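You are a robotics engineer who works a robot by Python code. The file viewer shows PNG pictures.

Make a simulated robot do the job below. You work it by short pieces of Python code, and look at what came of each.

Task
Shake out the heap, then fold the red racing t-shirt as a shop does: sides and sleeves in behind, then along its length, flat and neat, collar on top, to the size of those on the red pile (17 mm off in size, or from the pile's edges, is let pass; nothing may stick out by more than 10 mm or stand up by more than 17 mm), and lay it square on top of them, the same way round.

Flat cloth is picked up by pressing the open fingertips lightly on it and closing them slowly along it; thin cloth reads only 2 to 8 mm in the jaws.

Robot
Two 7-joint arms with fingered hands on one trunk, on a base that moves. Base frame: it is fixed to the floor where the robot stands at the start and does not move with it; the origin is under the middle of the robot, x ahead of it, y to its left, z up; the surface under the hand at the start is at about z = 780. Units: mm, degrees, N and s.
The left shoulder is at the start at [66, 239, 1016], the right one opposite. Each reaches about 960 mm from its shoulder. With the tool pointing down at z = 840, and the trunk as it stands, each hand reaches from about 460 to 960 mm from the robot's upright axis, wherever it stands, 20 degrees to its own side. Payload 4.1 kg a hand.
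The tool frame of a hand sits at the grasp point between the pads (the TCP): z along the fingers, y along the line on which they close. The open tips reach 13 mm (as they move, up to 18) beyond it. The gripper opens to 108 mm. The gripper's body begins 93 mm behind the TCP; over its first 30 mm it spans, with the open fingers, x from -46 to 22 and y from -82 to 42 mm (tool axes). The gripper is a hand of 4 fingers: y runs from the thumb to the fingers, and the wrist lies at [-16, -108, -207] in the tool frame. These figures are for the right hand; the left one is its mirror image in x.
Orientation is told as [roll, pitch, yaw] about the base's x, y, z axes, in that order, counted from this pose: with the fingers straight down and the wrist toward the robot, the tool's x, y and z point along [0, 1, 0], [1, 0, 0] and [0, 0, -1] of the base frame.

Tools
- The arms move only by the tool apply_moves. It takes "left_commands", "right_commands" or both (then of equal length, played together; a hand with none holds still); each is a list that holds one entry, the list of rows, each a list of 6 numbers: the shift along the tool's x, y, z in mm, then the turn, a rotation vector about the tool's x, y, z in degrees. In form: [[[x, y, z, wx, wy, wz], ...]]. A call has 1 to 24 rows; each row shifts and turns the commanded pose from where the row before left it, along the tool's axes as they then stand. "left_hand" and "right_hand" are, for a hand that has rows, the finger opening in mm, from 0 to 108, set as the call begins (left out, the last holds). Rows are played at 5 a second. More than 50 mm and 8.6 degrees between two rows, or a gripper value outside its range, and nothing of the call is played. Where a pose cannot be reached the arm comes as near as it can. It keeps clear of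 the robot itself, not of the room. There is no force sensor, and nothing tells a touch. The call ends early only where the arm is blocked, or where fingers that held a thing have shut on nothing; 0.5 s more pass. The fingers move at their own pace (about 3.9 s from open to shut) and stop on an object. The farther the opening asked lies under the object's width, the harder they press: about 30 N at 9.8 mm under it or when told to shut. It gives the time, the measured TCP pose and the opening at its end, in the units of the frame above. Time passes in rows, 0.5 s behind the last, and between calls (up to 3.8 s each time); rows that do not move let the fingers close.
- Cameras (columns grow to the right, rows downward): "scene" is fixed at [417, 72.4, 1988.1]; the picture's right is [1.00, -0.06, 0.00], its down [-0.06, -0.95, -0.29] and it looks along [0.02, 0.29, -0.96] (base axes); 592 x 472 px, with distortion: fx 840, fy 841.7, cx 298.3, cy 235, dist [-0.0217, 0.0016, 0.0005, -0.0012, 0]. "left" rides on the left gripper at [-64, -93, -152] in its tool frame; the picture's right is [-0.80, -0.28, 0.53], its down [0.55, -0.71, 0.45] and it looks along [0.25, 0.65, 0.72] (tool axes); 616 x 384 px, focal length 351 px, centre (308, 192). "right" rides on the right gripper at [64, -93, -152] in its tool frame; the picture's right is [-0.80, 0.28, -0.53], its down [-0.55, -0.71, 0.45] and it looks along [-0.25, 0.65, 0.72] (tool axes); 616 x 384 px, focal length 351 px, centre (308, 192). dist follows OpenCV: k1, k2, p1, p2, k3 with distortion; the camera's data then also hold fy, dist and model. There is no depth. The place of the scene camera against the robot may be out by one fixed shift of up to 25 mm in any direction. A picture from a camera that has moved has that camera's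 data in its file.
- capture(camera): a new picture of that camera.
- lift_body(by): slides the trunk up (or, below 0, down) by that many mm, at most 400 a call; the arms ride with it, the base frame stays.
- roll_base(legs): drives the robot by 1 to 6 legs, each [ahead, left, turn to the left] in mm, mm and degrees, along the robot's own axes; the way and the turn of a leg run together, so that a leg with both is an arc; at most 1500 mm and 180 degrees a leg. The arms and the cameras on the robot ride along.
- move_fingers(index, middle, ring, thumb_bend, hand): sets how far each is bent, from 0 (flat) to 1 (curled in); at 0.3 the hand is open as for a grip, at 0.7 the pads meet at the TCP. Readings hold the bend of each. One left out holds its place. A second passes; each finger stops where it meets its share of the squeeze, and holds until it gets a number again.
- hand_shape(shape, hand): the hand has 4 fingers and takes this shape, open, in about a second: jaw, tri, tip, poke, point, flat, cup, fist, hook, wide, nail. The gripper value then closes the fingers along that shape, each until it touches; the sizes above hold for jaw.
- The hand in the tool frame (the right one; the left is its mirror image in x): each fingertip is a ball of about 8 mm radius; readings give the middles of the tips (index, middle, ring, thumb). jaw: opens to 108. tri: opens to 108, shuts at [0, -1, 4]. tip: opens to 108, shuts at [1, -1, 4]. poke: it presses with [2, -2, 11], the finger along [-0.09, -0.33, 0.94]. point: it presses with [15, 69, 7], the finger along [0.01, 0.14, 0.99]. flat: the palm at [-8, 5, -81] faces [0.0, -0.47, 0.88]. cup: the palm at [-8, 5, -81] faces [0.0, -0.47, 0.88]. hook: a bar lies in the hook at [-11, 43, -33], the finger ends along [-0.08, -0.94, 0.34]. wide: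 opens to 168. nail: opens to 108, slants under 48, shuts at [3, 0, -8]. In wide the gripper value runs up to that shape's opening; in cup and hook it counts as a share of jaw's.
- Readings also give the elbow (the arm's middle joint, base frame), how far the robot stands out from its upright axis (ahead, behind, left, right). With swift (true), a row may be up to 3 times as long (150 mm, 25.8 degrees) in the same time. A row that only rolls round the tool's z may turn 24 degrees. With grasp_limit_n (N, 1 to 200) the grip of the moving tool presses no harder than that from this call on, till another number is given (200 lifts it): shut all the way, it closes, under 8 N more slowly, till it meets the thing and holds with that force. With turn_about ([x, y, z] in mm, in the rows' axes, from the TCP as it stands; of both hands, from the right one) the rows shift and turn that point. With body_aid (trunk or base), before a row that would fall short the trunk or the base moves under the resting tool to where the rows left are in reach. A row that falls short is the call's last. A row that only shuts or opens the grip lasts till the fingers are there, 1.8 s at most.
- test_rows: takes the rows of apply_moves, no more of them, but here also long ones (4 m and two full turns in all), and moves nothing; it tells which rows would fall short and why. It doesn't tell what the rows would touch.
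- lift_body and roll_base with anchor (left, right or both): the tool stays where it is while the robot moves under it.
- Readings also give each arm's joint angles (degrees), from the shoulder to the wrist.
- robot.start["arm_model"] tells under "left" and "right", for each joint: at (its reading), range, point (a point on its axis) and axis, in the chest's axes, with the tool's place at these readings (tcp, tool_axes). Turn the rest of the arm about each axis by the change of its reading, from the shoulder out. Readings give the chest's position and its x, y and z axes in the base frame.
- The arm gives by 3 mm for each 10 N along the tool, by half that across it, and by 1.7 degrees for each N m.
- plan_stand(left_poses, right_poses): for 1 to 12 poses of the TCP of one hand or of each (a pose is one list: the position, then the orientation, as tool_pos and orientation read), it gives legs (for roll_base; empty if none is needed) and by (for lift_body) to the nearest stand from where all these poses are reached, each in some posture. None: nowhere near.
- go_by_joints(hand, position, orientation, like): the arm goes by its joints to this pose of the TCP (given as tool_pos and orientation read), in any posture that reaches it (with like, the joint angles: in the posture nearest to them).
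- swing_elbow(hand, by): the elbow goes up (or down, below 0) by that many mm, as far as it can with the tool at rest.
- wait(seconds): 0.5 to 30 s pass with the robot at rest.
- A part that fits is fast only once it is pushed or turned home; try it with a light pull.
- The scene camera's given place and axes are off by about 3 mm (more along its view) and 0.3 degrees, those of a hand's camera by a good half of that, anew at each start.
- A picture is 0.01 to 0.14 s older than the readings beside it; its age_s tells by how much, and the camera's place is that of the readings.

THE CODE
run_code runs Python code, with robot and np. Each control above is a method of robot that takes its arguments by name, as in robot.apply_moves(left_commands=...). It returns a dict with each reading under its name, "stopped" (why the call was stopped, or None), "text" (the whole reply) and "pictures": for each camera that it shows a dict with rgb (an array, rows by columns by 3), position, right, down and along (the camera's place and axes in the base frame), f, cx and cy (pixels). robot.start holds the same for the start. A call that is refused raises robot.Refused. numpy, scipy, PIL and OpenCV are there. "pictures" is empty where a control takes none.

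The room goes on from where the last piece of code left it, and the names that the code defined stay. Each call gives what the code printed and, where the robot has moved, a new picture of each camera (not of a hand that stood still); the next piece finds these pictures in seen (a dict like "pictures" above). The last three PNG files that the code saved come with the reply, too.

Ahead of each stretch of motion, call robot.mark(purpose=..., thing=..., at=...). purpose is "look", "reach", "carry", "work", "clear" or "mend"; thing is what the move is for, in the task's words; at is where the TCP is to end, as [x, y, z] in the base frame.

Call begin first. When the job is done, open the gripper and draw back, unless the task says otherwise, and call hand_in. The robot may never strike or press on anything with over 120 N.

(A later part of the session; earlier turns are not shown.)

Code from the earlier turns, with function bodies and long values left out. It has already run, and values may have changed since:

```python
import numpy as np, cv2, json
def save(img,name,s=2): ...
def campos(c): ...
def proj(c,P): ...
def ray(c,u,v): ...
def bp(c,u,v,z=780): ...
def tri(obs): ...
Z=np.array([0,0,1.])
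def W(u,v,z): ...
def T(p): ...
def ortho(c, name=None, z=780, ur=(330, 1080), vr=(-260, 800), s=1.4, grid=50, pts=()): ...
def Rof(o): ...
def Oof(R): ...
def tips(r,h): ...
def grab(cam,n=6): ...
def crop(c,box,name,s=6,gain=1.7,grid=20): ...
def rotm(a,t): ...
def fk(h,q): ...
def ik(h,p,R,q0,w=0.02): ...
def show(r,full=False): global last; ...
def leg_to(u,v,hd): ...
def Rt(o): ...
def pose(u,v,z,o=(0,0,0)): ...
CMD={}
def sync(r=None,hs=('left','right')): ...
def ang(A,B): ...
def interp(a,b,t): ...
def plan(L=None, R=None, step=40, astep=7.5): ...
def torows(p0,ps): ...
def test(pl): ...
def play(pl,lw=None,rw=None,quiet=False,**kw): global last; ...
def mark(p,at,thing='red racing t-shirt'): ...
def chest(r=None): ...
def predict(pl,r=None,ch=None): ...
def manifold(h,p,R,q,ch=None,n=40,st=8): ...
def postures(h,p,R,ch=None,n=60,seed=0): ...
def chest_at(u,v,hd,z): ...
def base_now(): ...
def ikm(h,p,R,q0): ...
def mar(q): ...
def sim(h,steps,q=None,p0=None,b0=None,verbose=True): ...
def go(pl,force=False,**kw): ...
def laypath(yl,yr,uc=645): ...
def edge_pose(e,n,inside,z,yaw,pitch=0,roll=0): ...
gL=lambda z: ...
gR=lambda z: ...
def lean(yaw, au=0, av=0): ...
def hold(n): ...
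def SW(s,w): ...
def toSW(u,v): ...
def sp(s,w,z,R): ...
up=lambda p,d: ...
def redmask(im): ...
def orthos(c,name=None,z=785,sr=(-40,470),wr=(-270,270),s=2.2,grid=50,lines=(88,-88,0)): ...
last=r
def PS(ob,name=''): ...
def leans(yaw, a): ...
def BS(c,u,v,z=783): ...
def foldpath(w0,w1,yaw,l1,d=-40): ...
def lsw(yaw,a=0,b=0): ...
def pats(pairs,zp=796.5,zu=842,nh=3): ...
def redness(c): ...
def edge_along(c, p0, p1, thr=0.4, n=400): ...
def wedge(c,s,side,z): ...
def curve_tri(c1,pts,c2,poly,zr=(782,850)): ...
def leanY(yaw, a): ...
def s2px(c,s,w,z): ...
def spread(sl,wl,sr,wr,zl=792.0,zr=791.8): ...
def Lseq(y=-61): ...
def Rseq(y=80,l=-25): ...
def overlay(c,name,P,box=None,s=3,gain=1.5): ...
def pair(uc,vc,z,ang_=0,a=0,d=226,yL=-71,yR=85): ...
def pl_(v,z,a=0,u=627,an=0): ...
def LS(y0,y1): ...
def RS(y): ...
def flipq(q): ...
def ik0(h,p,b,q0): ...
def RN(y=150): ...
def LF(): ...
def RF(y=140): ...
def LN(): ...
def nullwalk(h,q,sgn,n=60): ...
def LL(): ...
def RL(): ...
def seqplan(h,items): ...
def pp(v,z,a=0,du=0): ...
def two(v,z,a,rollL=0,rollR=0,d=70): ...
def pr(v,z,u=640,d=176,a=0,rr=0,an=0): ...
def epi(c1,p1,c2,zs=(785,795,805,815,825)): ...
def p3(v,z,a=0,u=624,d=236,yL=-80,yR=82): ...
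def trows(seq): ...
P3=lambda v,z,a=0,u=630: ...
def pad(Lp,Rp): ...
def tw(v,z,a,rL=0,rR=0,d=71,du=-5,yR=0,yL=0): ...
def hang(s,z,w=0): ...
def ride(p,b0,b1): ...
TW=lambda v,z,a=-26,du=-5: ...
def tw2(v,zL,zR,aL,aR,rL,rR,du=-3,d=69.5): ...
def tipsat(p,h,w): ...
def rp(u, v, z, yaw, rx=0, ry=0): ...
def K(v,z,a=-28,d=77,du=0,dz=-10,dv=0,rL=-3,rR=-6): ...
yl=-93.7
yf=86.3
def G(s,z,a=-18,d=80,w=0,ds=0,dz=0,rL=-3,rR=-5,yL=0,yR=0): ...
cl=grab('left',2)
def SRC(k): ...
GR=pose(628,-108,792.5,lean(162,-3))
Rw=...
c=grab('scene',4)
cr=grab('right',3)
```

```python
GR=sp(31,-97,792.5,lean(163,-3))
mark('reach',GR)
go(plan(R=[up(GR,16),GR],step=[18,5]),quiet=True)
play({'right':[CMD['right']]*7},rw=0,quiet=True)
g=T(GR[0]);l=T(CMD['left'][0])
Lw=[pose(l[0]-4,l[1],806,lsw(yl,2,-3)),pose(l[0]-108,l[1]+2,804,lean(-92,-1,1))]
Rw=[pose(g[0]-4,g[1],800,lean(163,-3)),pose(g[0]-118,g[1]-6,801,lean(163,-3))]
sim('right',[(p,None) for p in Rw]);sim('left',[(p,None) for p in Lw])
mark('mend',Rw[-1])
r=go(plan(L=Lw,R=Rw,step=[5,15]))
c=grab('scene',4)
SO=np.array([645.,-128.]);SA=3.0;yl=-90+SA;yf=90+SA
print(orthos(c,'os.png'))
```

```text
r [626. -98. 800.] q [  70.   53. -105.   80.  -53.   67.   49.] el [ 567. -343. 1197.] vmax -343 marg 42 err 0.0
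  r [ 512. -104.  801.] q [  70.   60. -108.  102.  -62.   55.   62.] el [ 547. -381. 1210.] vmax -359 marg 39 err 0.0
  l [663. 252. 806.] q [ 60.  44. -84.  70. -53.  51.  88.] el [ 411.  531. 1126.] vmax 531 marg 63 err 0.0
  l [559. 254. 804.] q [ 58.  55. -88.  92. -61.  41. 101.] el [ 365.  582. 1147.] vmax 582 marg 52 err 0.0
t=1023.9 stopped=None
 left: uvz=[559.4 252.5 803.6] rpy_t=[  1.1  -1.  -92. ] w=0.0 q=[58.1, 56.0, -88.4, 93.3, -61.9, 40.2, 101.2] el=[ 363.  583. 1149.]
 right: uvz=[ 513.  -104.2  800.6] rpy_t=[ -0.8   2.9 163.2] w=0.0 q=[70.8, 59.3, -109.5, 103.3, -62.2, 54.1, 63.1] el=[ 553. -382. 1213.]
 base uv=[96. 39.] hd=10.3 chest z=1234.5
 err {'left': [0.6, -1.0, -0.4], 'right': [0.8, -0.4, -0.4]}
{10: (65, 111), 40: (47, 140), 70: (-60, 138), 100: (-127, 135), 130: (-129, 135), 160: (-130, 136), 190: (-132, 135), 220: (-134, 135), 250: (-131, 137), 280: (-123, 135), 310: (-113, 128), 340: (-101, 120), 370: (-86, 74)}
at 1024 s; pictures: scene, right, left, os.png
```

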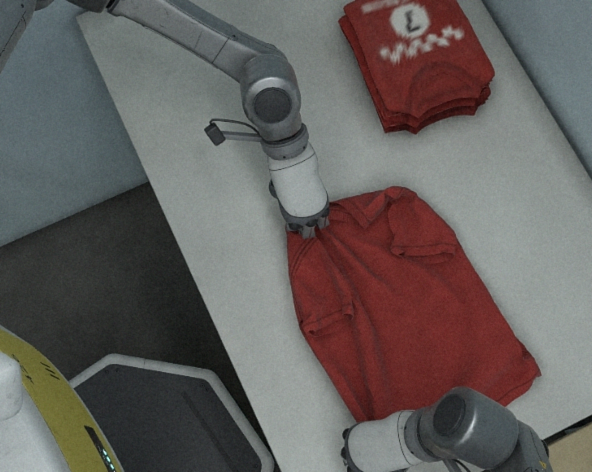

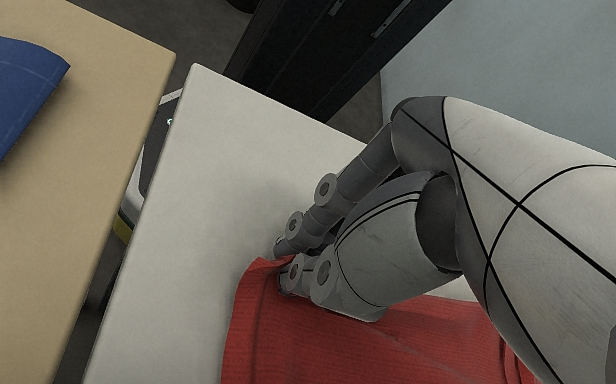

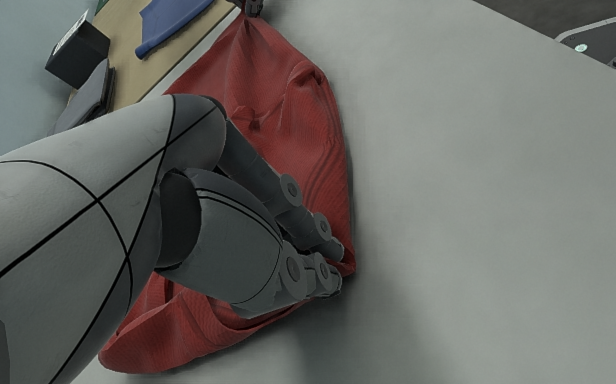

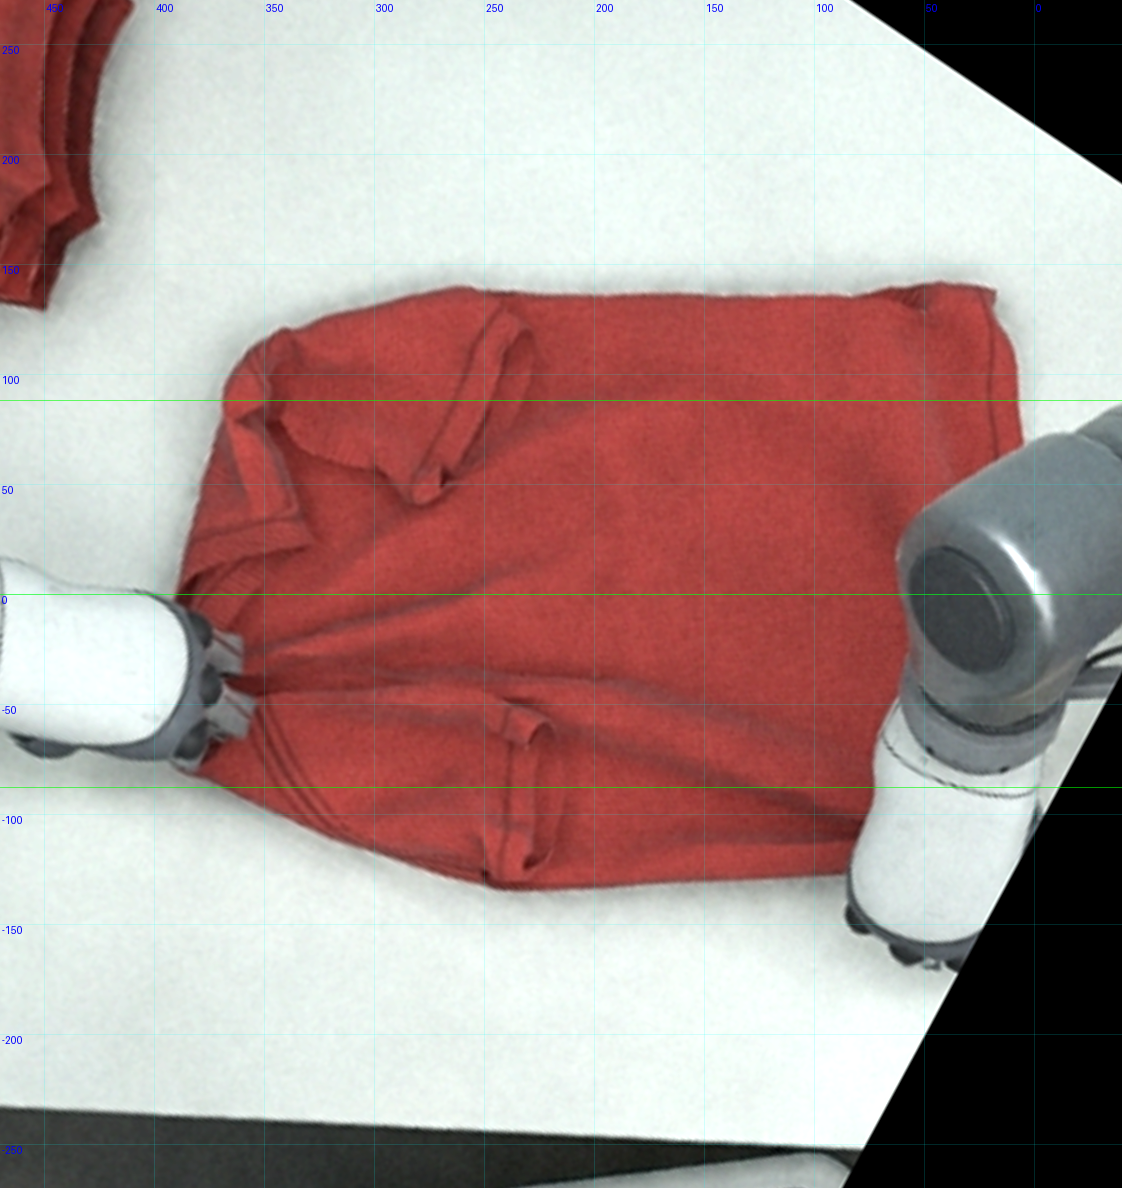

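```python
print(toSW(*T(CMD['left'][0])[:2]))
y=yl-3
Lw=[(None,3),(sp(392,-66,802,lsw(y,-5,1)),6),(sp(428,-64,801,lsw(y,-7,1)),10),(sp(432,-58,835,lsw(y,-6,0)),17),(sp(370,0,852,lsw(y,-6,0)),32),(sp(335,30,835,lsw(y,-8,1)),22),(sp(332,32,804,lsw(y,-9,2)),11),(sp(385,40,803,lsw(y,-9,2)),12),(sp(428,46,802,lsw(y,-9,2)),12),(sp(428,40,840,lsw(y,-6,0)),18),(sp(380,-50,880,lsw(y,-4,-2)),35)]
sim('left',[(p,None) for p,_ in Lw if p is not None])
mark('work',Lw[-3][0])
r=go({'left':seqplan('left',Lw)},lw=24)
c=grab('scene',4);cl=grab('left',3)
print(orthos(c,'os.png'));crop(cl,(50,0,550,384),'l.png',2.4,1.5)
```

```text
[385.5471184  -66.08824909]
  l [559. 260. 802.] q [ 63.  54. -93.  92. -66.  41. 111.] el [ 383.  574. 1165.] vmax 574 marg 52 err 0.0
  l [559. 296. 801.] q [ 63.  57. -93.  91. -66.  43. 108.] el [ 370.  586. 1172.] vmax 586 marg 53 err 0.0
  l [564. 300. 835.] q [ 64.  59. -91.  93. -64.  44. 108.] el [ 364.  595. 1191.] vmax 595 marg 51 err 0.0
  l [626. 241. 852.] q [ 70.  49. -91.  84. -62.  47. 111.] el [ 420.  544. 1188.] vmax 571 marg 55 err 0.0
  l [657. 208. 835.] q [ 71.  41. -92.  75. -62.  49. 112.] el [ 453.  499. 1174.] vmax 499 marg 55 err 0.0
  l [660. 205. 804.] q [ 69.  37. -93.  70. -62.  49. 110.] el [ 457.  484. 1155.] vmax 484 marg 54 err 0.0
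  l [665. 259. 803.] q [ 67.  42. -91.  68. -60.  52. 103.] el [ 440.  509. 1154.] vmax 509 marg 56 err 0.0
  l [669. 302. 802.] q [ 66.  44. -90.  66. -58.  55.  98.] el [ 427.  526. 1153.] vmax 526 marg 57 err 0.0
  l [663. 302. 840.] q [ 67.  49. -88.  73. -57.  54.  98.] el [ 412.  548. 1172.] vmax 548 marg 59 err 0.0
  l [575. 249. 880.] q [ 69.  57. -90.  98. -66.  43. 116.] el [ 385.  581. 1210.] vmax 581 marg 46 err 0.0
t=1033.6 stopped=None
 left: uvz=[575.3 248.7 879.6] rpy_t=[  2.    4.3 -89.7] w=23.0 q=[69.2, 58.7, -89.9, 99.4, -67.3, 42.7, 116.9] el=[ 383.  582. 1212.]
 right: uvz=[ 513.1 -104.8  800.2] rpy_t=[ -0.8   2.9 163.2] w=0.0 q=[70.7, 59.4, -109.5, 103.1, -62.1, 54.2, 62.9] el=[ 553. -382. 1213.]
 base uv=[96. 39.] hd=10.3 chest z=1234.5
 err {'left': [0.1, -0.1, -0.4]}
{10: (65, 111), 40: (47, 140), 70: (-63, 137), 100: (-130, 135), 130: (-134, 135), 160: (-136, 136), 190: (-139, 135), 220: (-141, 135), 250: (-138, 138), 280: (-130, 138), 310: (-122, 132), 340: (-109, 124), 370: (-95, 116), 400: (-84, 99)}
at 1034 s; pictures: scene, left, os.png, l.png
```

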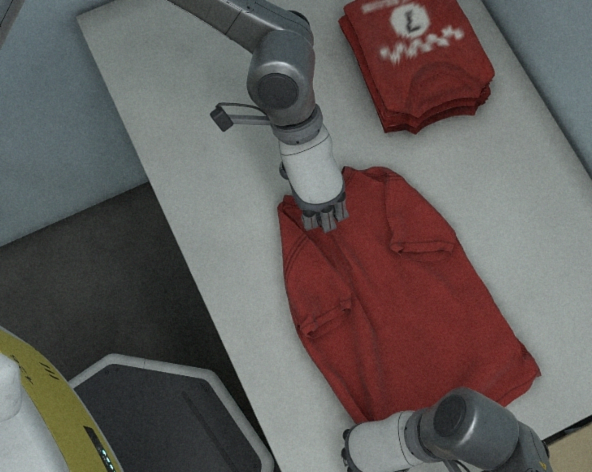

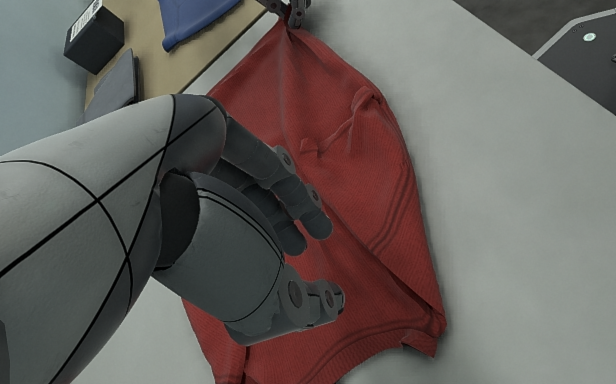

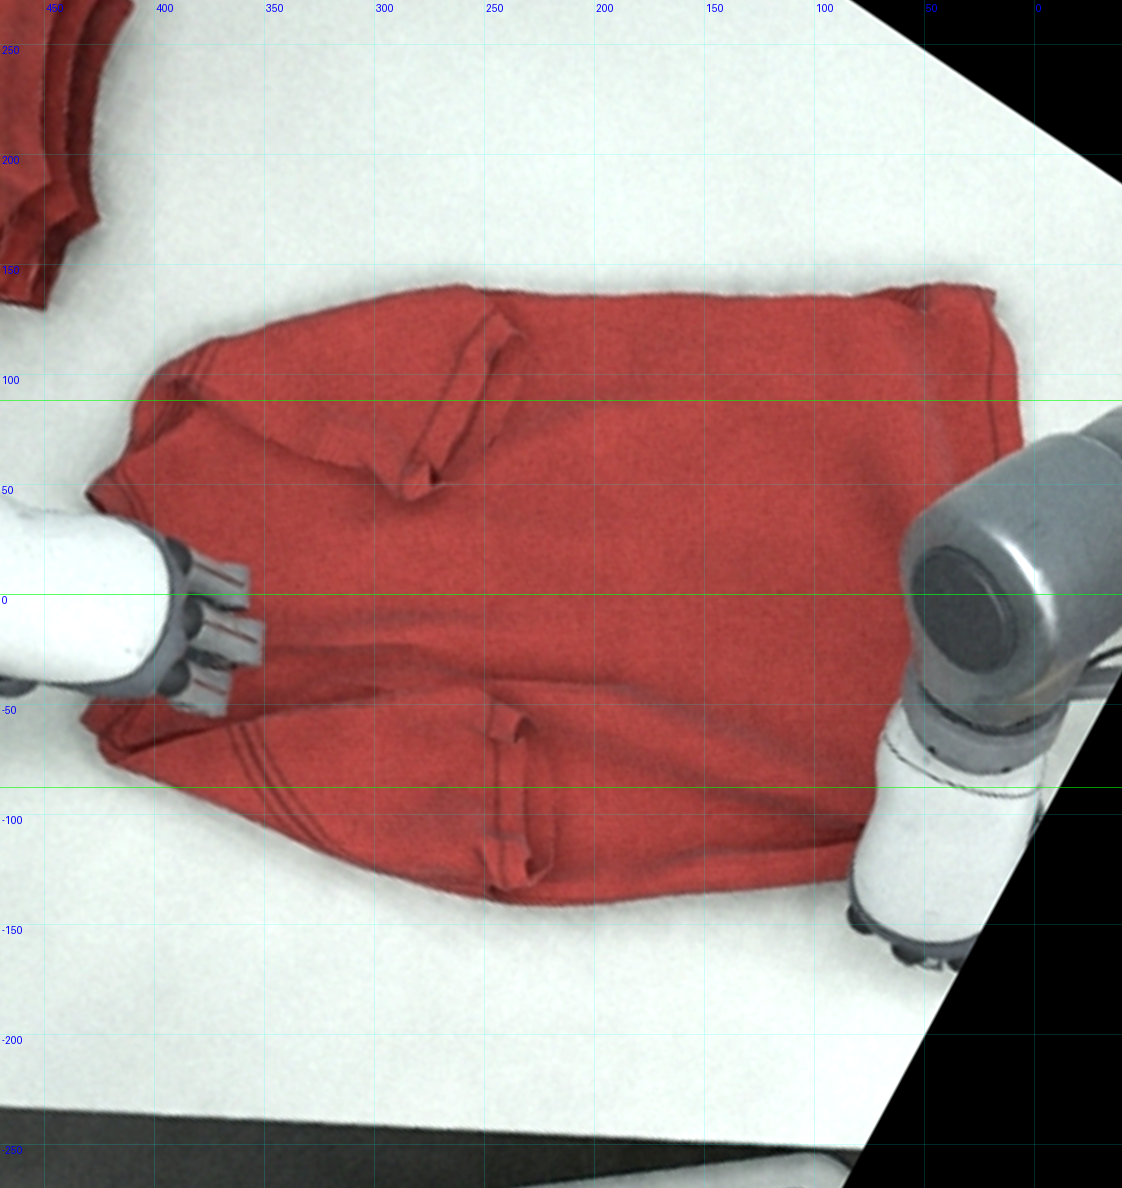

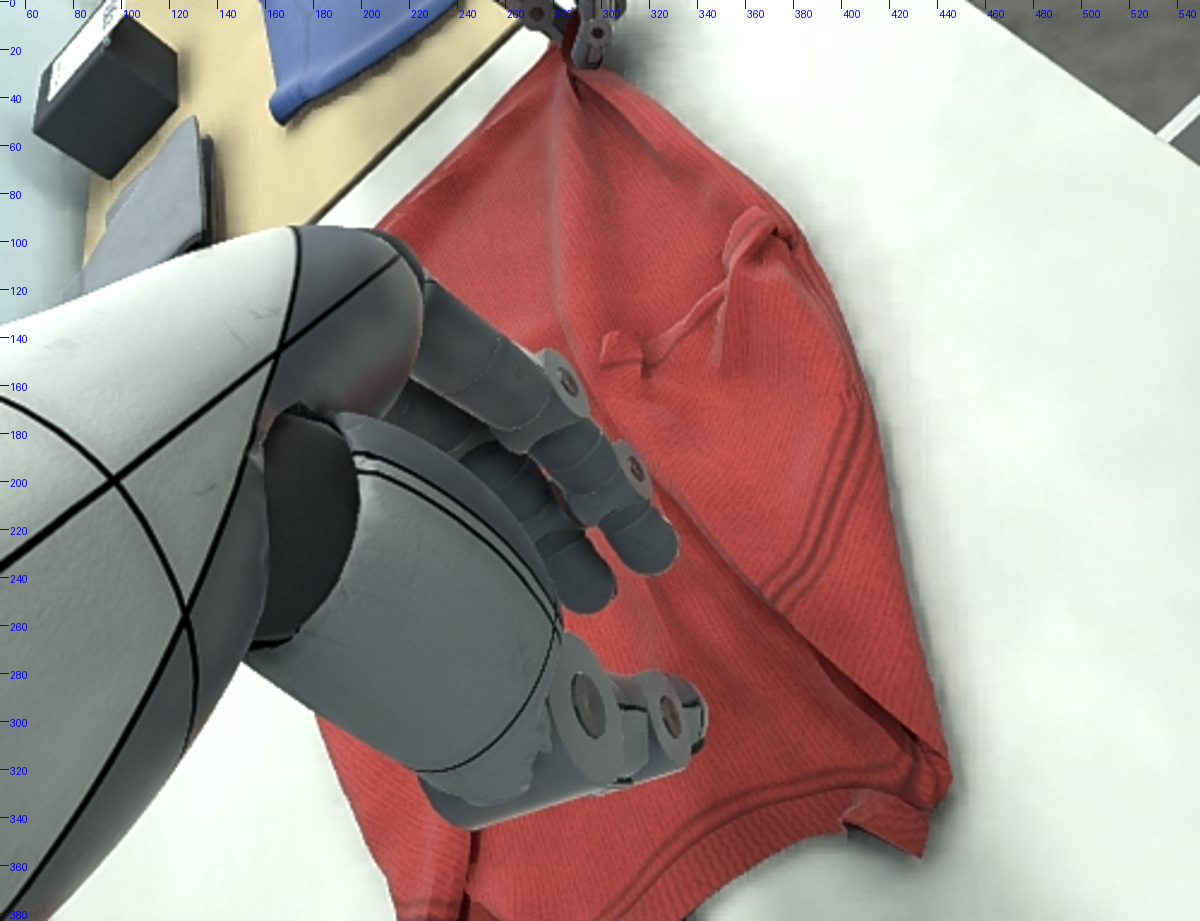

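```python
c=grab('scene',10);cl=grab('left',6);cr=grab('right',4)
crop(c,(290,270,380,350),'s.png',12,1.8);crop(cl,(280,70,420,190),'l.png',8,1.9);crop(cr,(400,270,560,384),'r.png',7,1.8)
```

```text
at 1034 s; pictures: s.png, l.png, r.png
```

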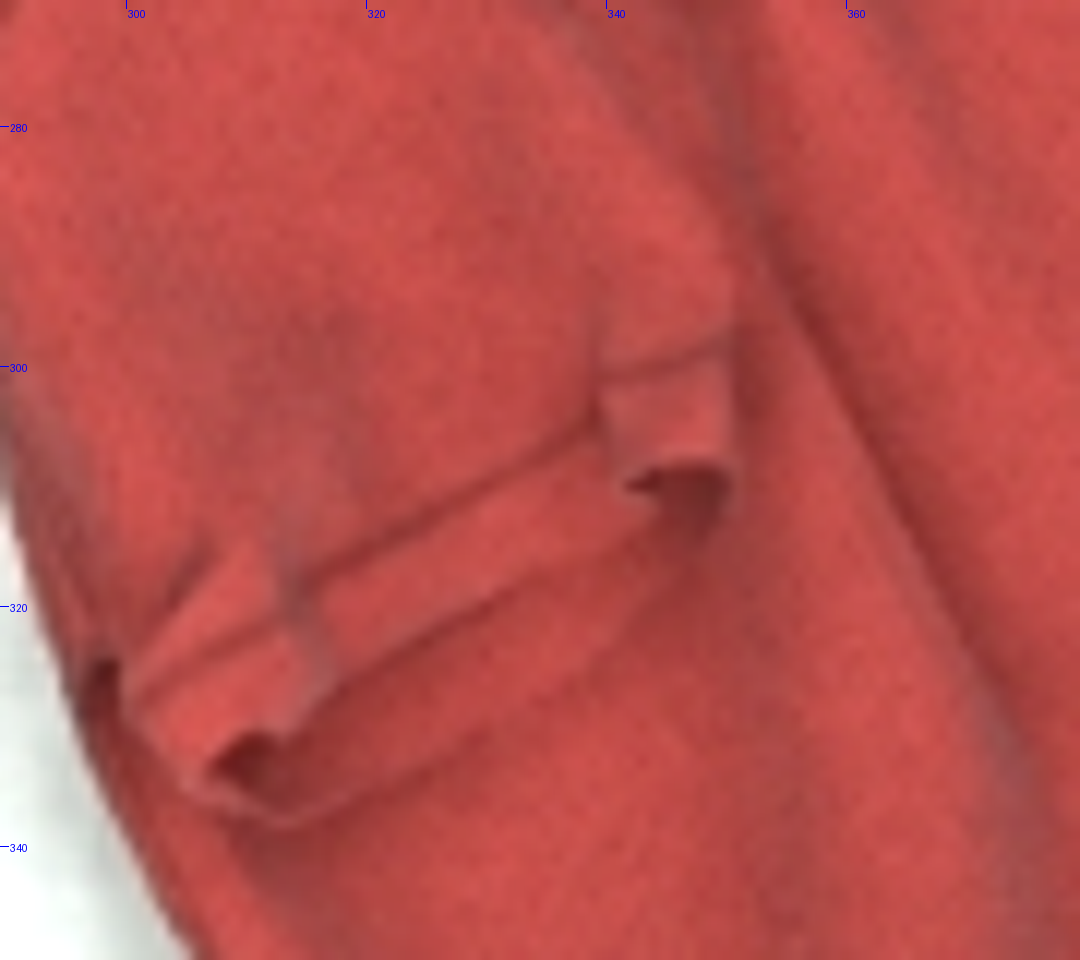

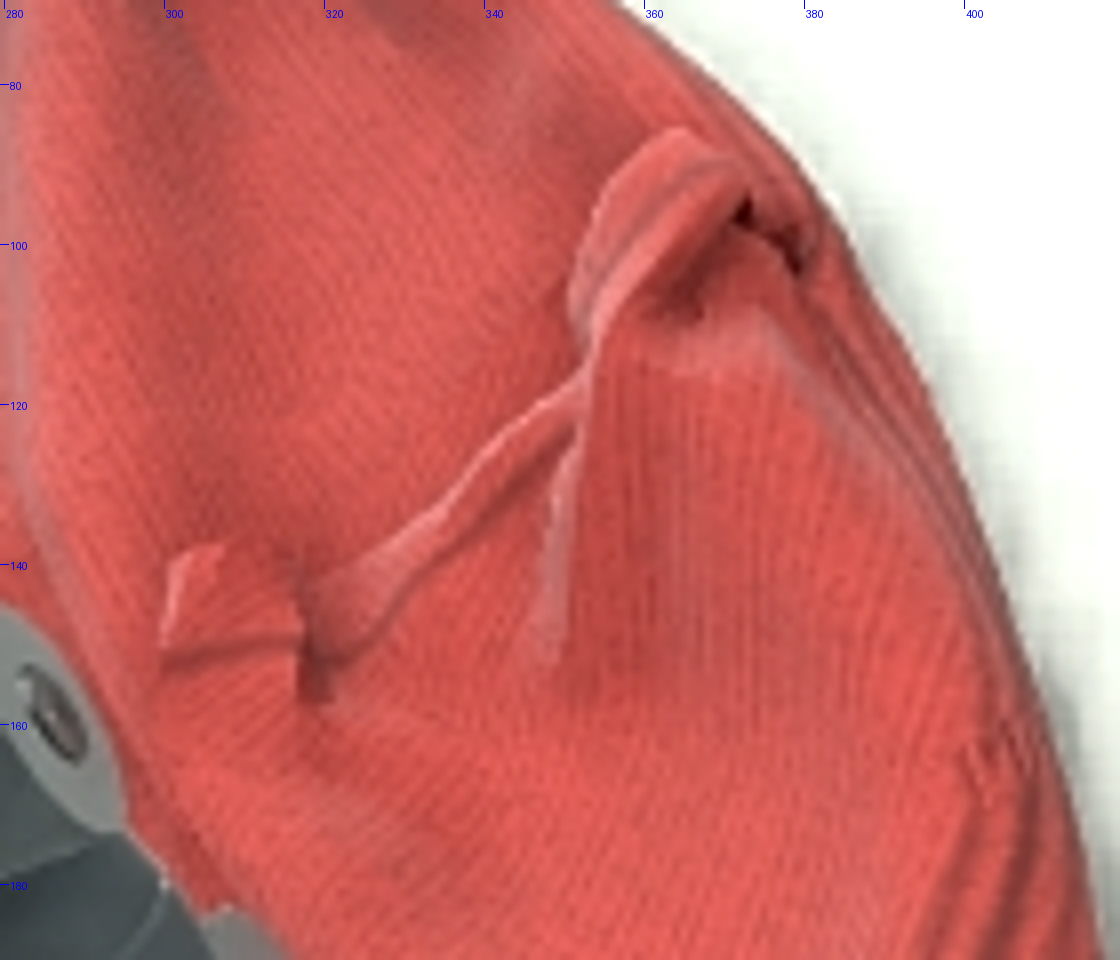

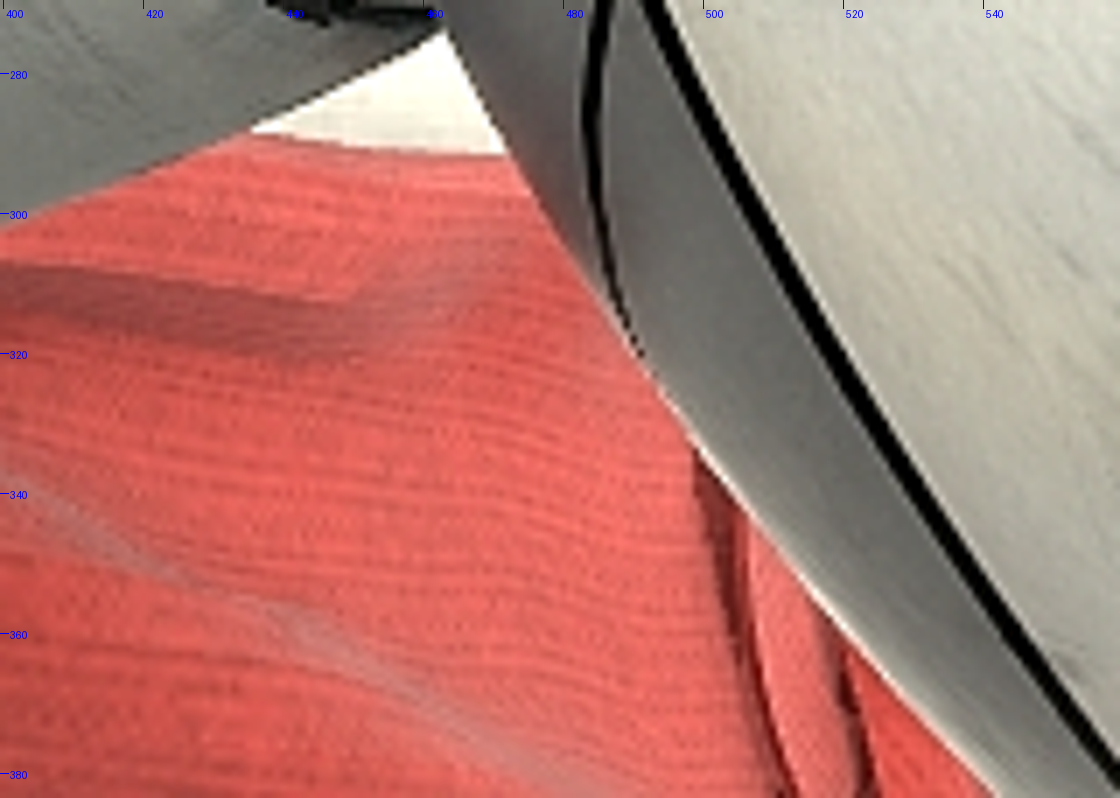

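```python
PS([(c,339.5,301),(cl,317,149)],'roll seam inner');PS([(c,350,298),(cl,300,153)],'roll seam outer');PS([(c,341.5,310),(cl,315,139)],'roll tip');PS([(c,348,308),(cl,304,138)],'roll top')
PS([(c,298,327),(cl,379,102)],'underarm');PS([(c,312,331),(cl,360,88)],'tube top');PS([(c,315,321),(cl,354,110)],'kink');PS([(c,330,319),(cl,338,129)],'mid edge')
for p in [(290,120),(283,100),(300,175)]: print(p);epi(cl,p,c,zs=(785,795,805))
```

```text
roll seam inner [246.  -66.7] [565.5 114.1 805.4] [[-0.1, 0.1], [-0.1, 0.1]]
roll seam outer [241.7 -52.3] [580.2 110.6 811. ] [[-0.1, 0.1], [-0.2, 0.2]]
roll tip [233.3 -70. ] [562.8 101.3 804.1] [[0.2, -0.1], [0.2, -0.1]]
roll top [230.2 -62.3] [570.8  98.7 811.2] [[-0.3, 0.2], [-0.5, 0.4]]
underarm [ 242.3 -135.6] [496.9 106.9 797.6] [[0.6, -0.2], [0.9, -0.5]]
tube top [ 226.1 -126.2] [507.2  91.2 810.8] [[-2.1, 0.8], [-3.2, 2.0]]
kink [ 237.3 -112.6] [520.1 103.1 805.1] [[-0.6, 0.3], [-1.0, 0.6]]
mid edge [231.4 -90.6] [542.4  98.4 793.1] [[-0.4, 0.2], [-0.7, 0.5]]
(290, 120)
   [583.  36. 785.] [374. 347.]
   [580.  48. 795.] [369. 339.]
   [577.  60. 805.] [364. 332.]
(283, 100)
   [581.   1. 785.] [383. 369.]
   [578.  14. 795.] [378. 361.]
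   [575.  28. 805.] [372. 353.]
(300, 175)
   [598. 109. 785.] [360. 298.]
   [594. 118. 795.] [356. 292.]
   [591. 127. 805.] [351. 286.]
at 1034 s; pictures: none, as the robot has not moved
```

```python
GL=sp(243,-63,803.5,lean(-88))
mark('reach',GL)
go(plan(L=[sp(270,-60,850,lean(-88)),up(GL,22),GL],step=[32,16,8]),lw=30,quiet=True)
play({'left':[CMD['left']]*7},lw=0,quiet=True)
L1=sp(245,-60,822,lean(-89));L2=sp(249,-50,842,lean(-91,1))
mark('work',L2)
r=go(plan(L=[L1,L2],R=[sp(27,-131,808,lean(163,-3)),sp(22,-124,821,lean(163,-1))],step=10))
c=grab('scene',4);cl=grab('left',3)
print(orthos(c,'os.png',lines=(81,-93,-6)));crop(cl,(150,30,550,384),'l.png',2.8,1.6)
```

```text
t=1041.1 stopped=None
 left: uvz=[582.9 117.5 841.2] rpy_t=[ -1.1   0.  -90.9] w=0.0 q=[69.8, 41.1, -92.0, 91.4, -68.3, 37.9, 124.2] el=[ 451.  499. 1165.]
 right: uvz=[ 520.9 -113.9  820.2] rpy_t=[ -0.4   1.  163. ] w=0.0 q=[71.5, 61.5, -108.4, 102.9, -59.1, 57.9, 60.6] el=[ 548. -392. 1224.]
 base uv=[96. 39.] hd=10.3 chest z=1235.0
 err {'left': [0.8, -0.5, -0.8], 'right': [0.8, -1.4, -0.8]}
{10: (80, 117), 40: (61, 140), 70: (-96, 137), 100: (-122, 136), 130: (-125, 136), 160: (-127, 137), 190: (-130, 136), 220: (-130, 137), 250: (-131, 139), 280: (-125, 136), 310: (-117, 129), 340: (-105, 120), 370: (-95, 110), 400: (-85, 85)}
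at 1045 s; pictures: scene, right, left, os.png, l.png
```

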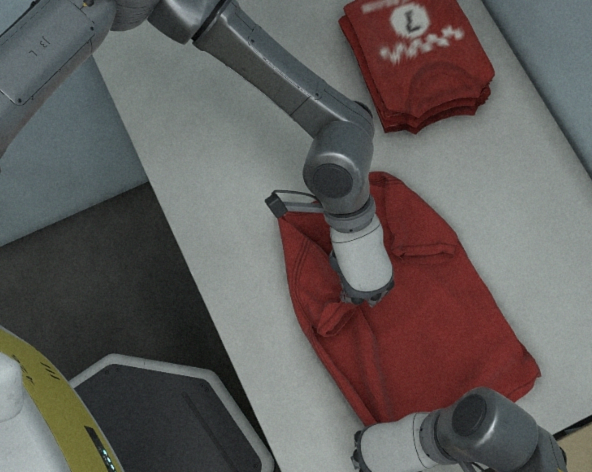

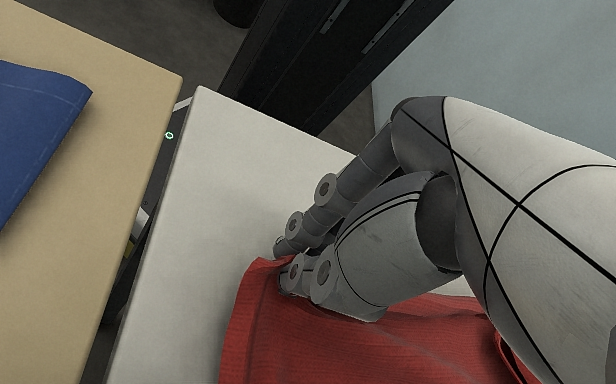

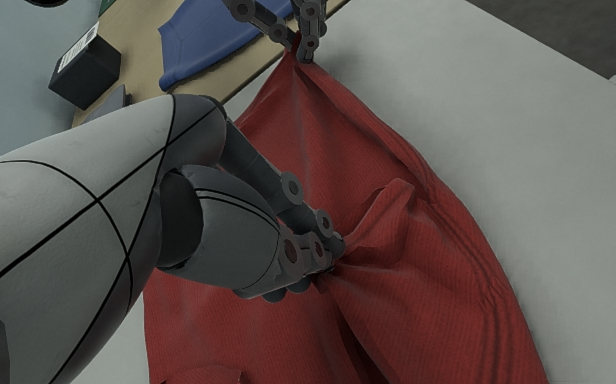

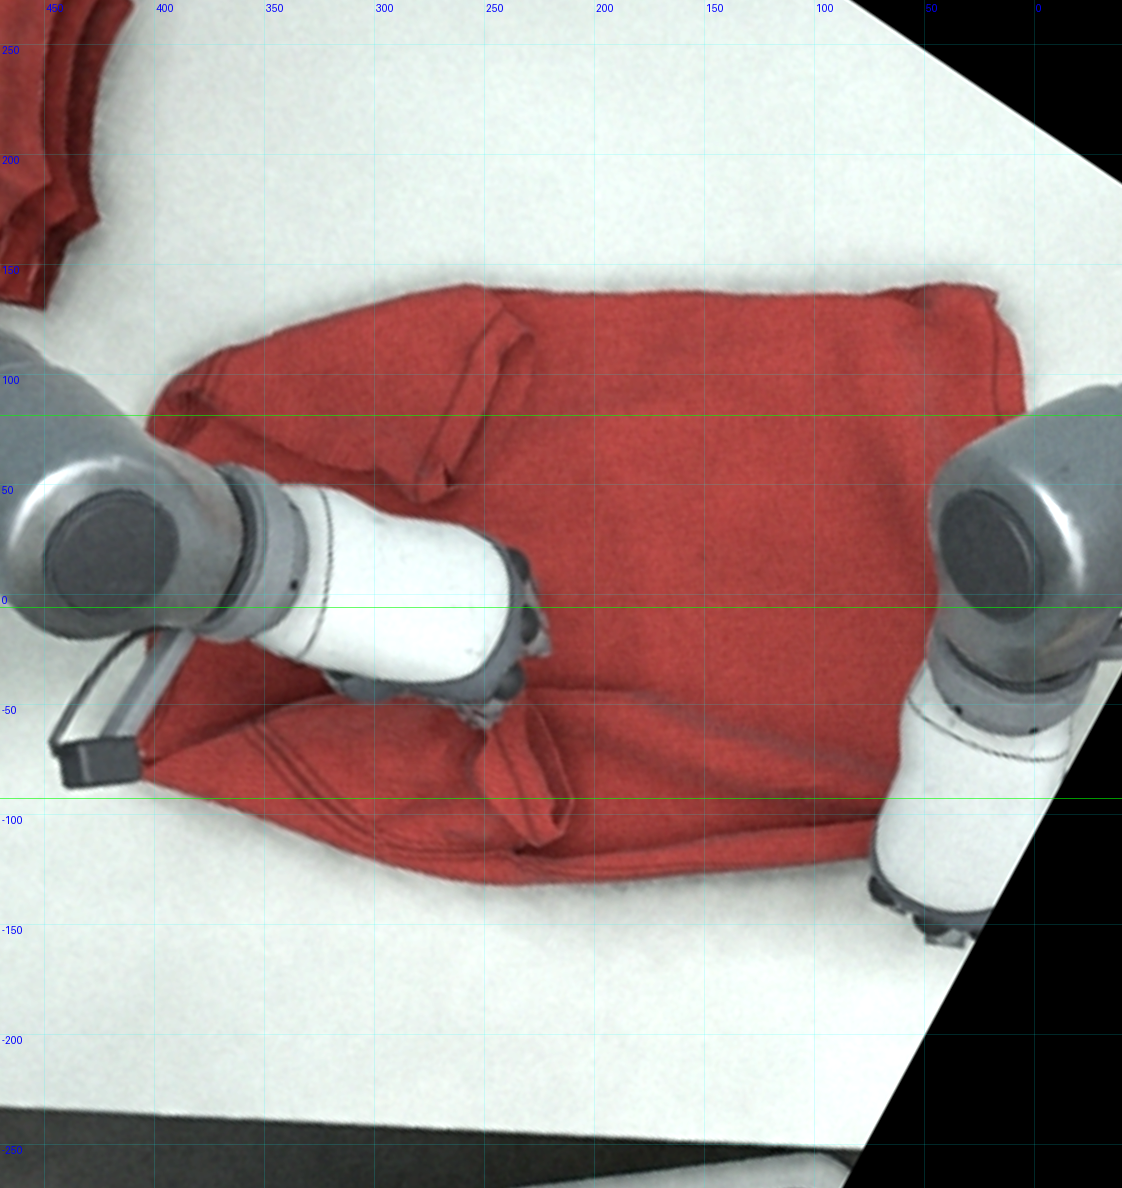

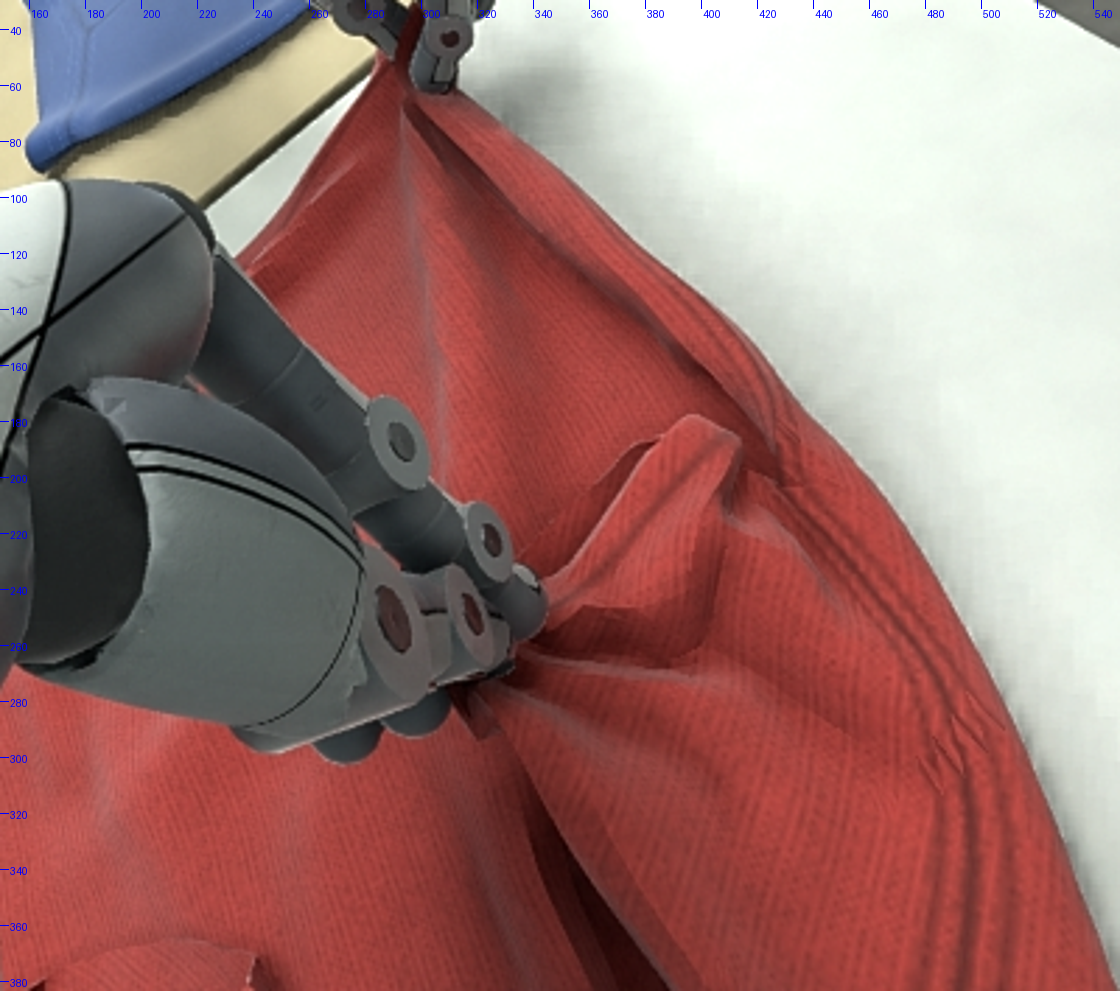

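```python
Lw=[sp(259,-34,848,lean(-94,3)),sp(270,-15,848,lean(-97,6)),sp(278,2,841,lean(-100,8)),sp(282,13,831,lean(-102,9))]
Rw=[sp(19,-108,832,lean(163,4)),sp(17,-88,836,lean(163,8)),sp(17,-68,828,lean(164,12)),sp(17,-56,817,lean(164,15))]
mark('work',Lw[-1])
r=go(plan(L=Lw,R=Rw,step=12))
c=grab('scene',4);cl=grab('left',3);cr=grab('right',3)
print(orthos(c,'os.png',z=790,lines=(81,-93,-6)));crop(cl,(150,30,600,384),'l.png',2.6,1.6);crop(cr,(150,150,600,384),'r.png',2.6,1.6)
```

```text
t=1046.8 stopped=None
 left: uvz=[644.2 153.4 829.6] rpy_t=[  -8.9   -2.  -101.8] w=0.0 q=[67.1, 33.4, -86.7, 65.9, -52.8, 62.1, 97.4] el=[ 466.  459. 1132.]
 right: uvz=[ 589.2 -114.7  816.2] rpy_t=[  3.9 -14.2 163.5] w=0.0 q=[68.6, 51.7, -106.0, 75.8, -43.1, 81.8, 44.9] el=[ 570. -343. 1182.]
 base uv=[96. 39.] hd=10.3 chest z=1235.0
 err {'left': [0.9, -0.9, -1.4], 'right': [1.1, -0.7, -0.8]}
{10: (-72, -69), 40: (101, 141), 70: (-75, 137), 100: (-80, 136), 130: (-85, 135), 160: (-89, 137), 190: (-93, 135), 220: (-96, 135), 250: (-97, 137), 280: (-98, 134), 310: (-98, 125), 340: (-95, 36), 370: (-93, 67), 400: (-89, 71)}
at 1047 s; pictures: scene, right, left, os.png, l.png, r.png
```

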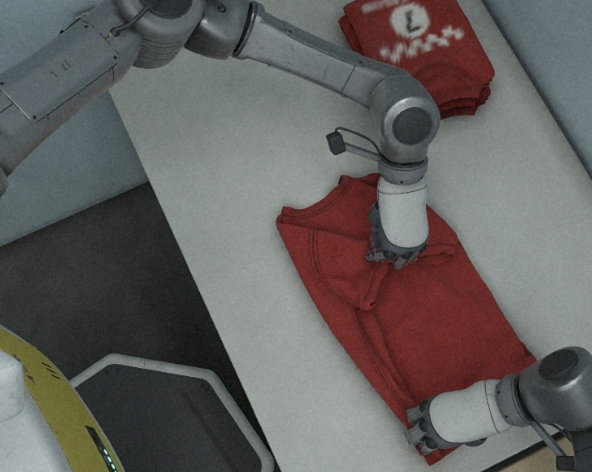

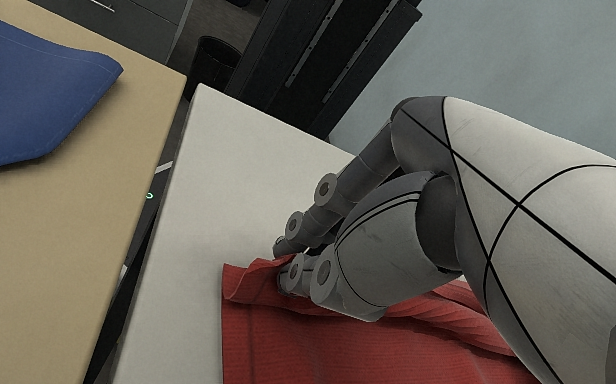

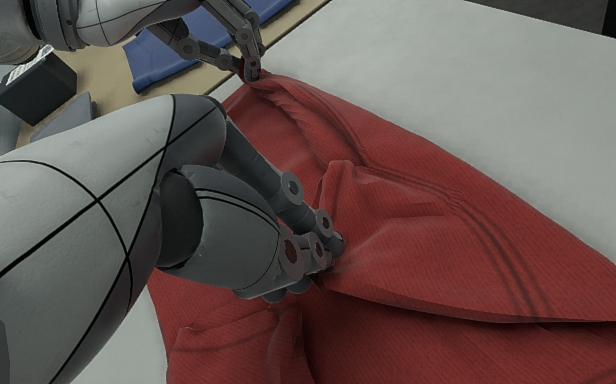

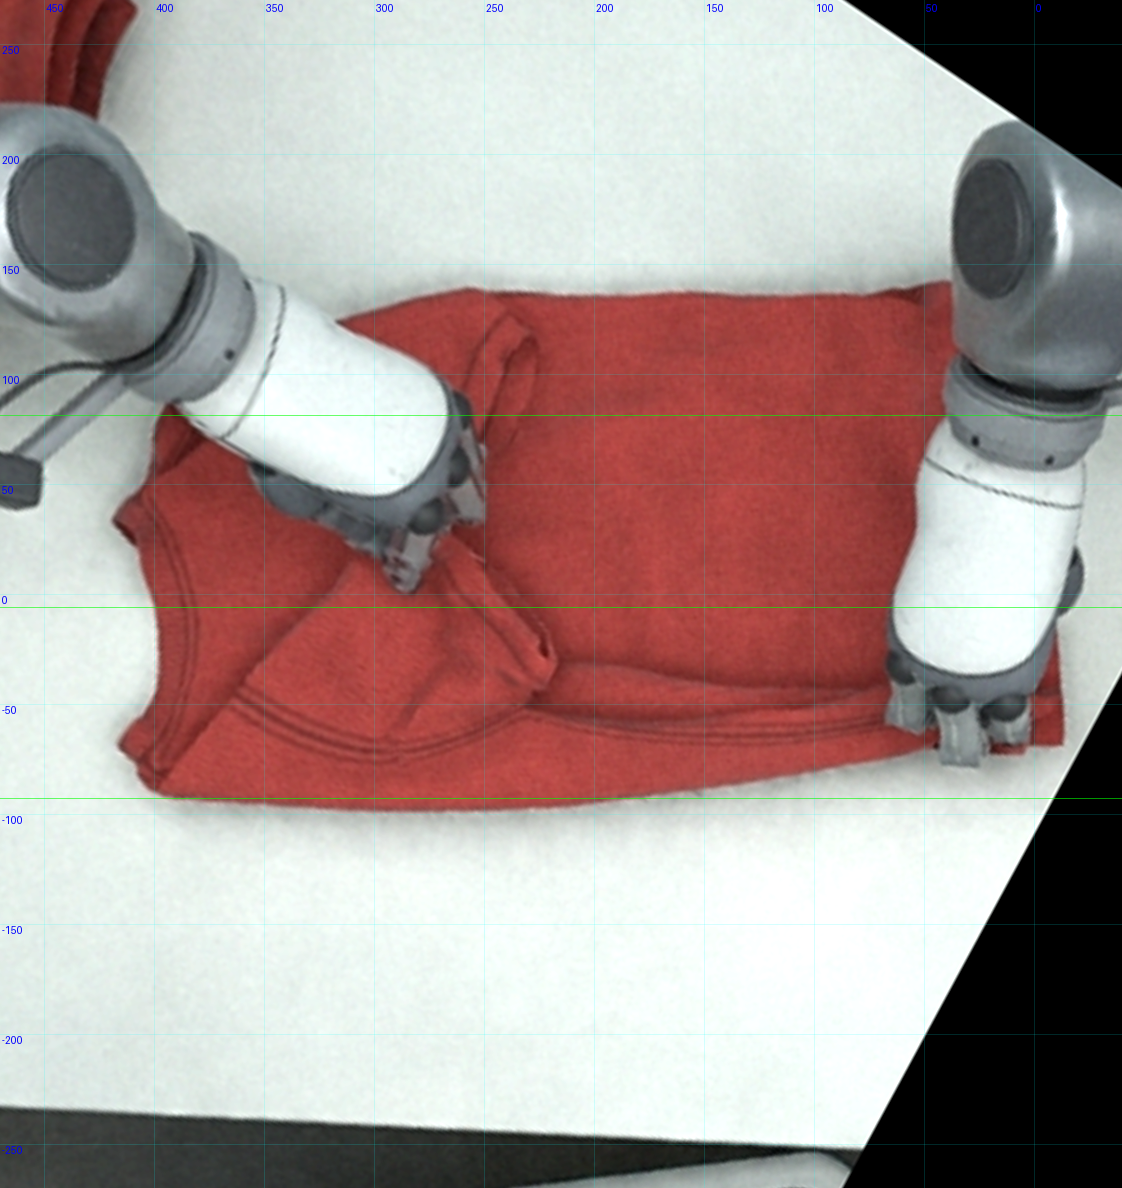

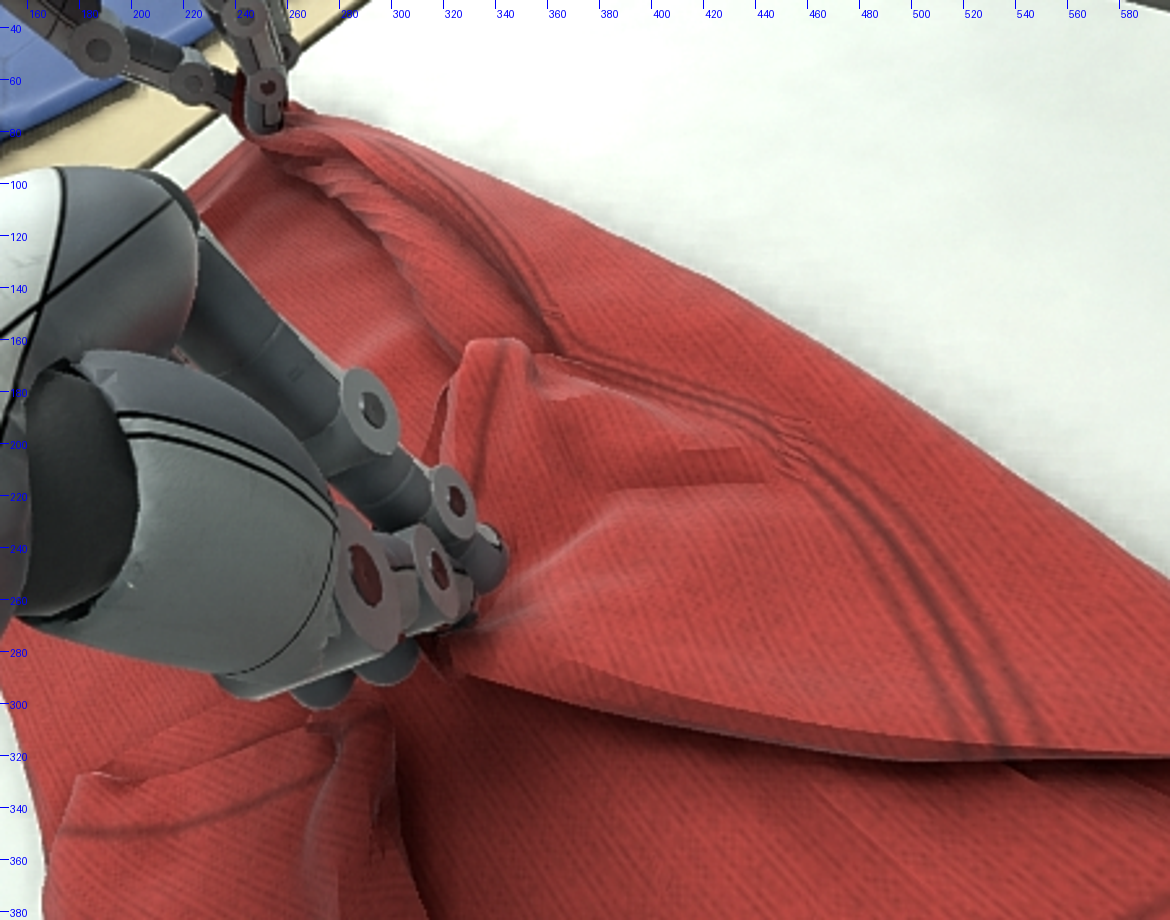

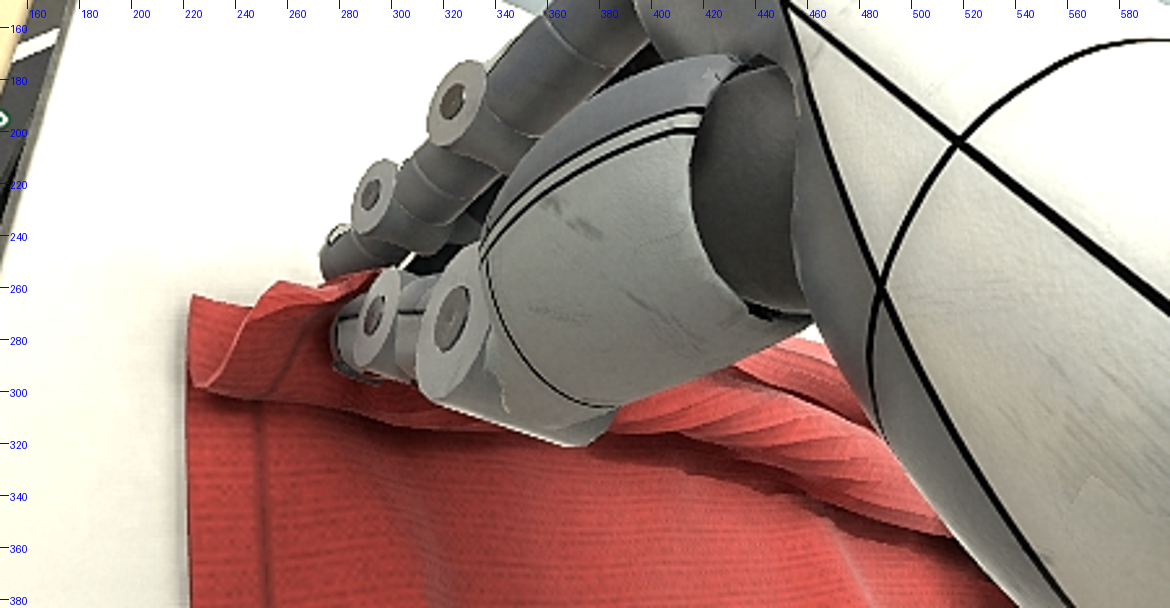

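```python
Lw=[sp(283,15,824,lean(-102,9)),sp(284,17,818,lean(-102,9))]
Rw=[sp(14,-40,814,lean(164,16)),sp(12,-26,809,lean(164,14))]
mark('work',Rw[-1])
r=go(plan(L=Lw,R=Rw,step=7))
c=grab('scene',4);cl=grab('left',3);cr=grab('right',3)
print(orthos(c,'os.png',z=790,lines=(81,-93,-6)));crop(cr,(150,150,600,384),'r.png',2.6,1.6)
for p in [(222,263),(260,262)]: print(BS(cr,*p,786))
```

```text
t=1048.6 stopped=None
 left: uvz=[648.4 155.8 816.4] rpy_t=[  -8.8   -1.9 -101.8] w=0.0 q=[66.2, 32.3, -86.9, 63.3, -52.6, 62.4, 95.6] el=[ 466.  454. 1124.]
 right: uvz=[ 619.4 -118.3  808.2] rpy_t=[  4.1 -13.4 163.4] w=0.0 q=[68.5, 49.0, -106.0, 68.0, -42.6, 85.1, 41.8] el=[ 575. -328. 1173.]
 base uv=[96. 39.] hd=10.3 chest z=1235.0
 err {'left': [1.2, -0.7, -1.6], 'right': [1.0, -1.0, -0.8]}
{10: (-59, -39), 40: (-56, 146), 70: (-55, 140), 100: (-57, 140), 130: (-65, 138), 160: (-71, 139), 190: (-78, 137), 220: (-84, 136), 250: (-89, 137), 280: (-93, 133), 310: (-95, 124), 340: (-96, 39), 370: (-97, 69), 400: (-80, 49)}
[-25. -32.]
[ -2. -38.]
at 1049 s; pictures: scene, right, left, os.png, r.png
```

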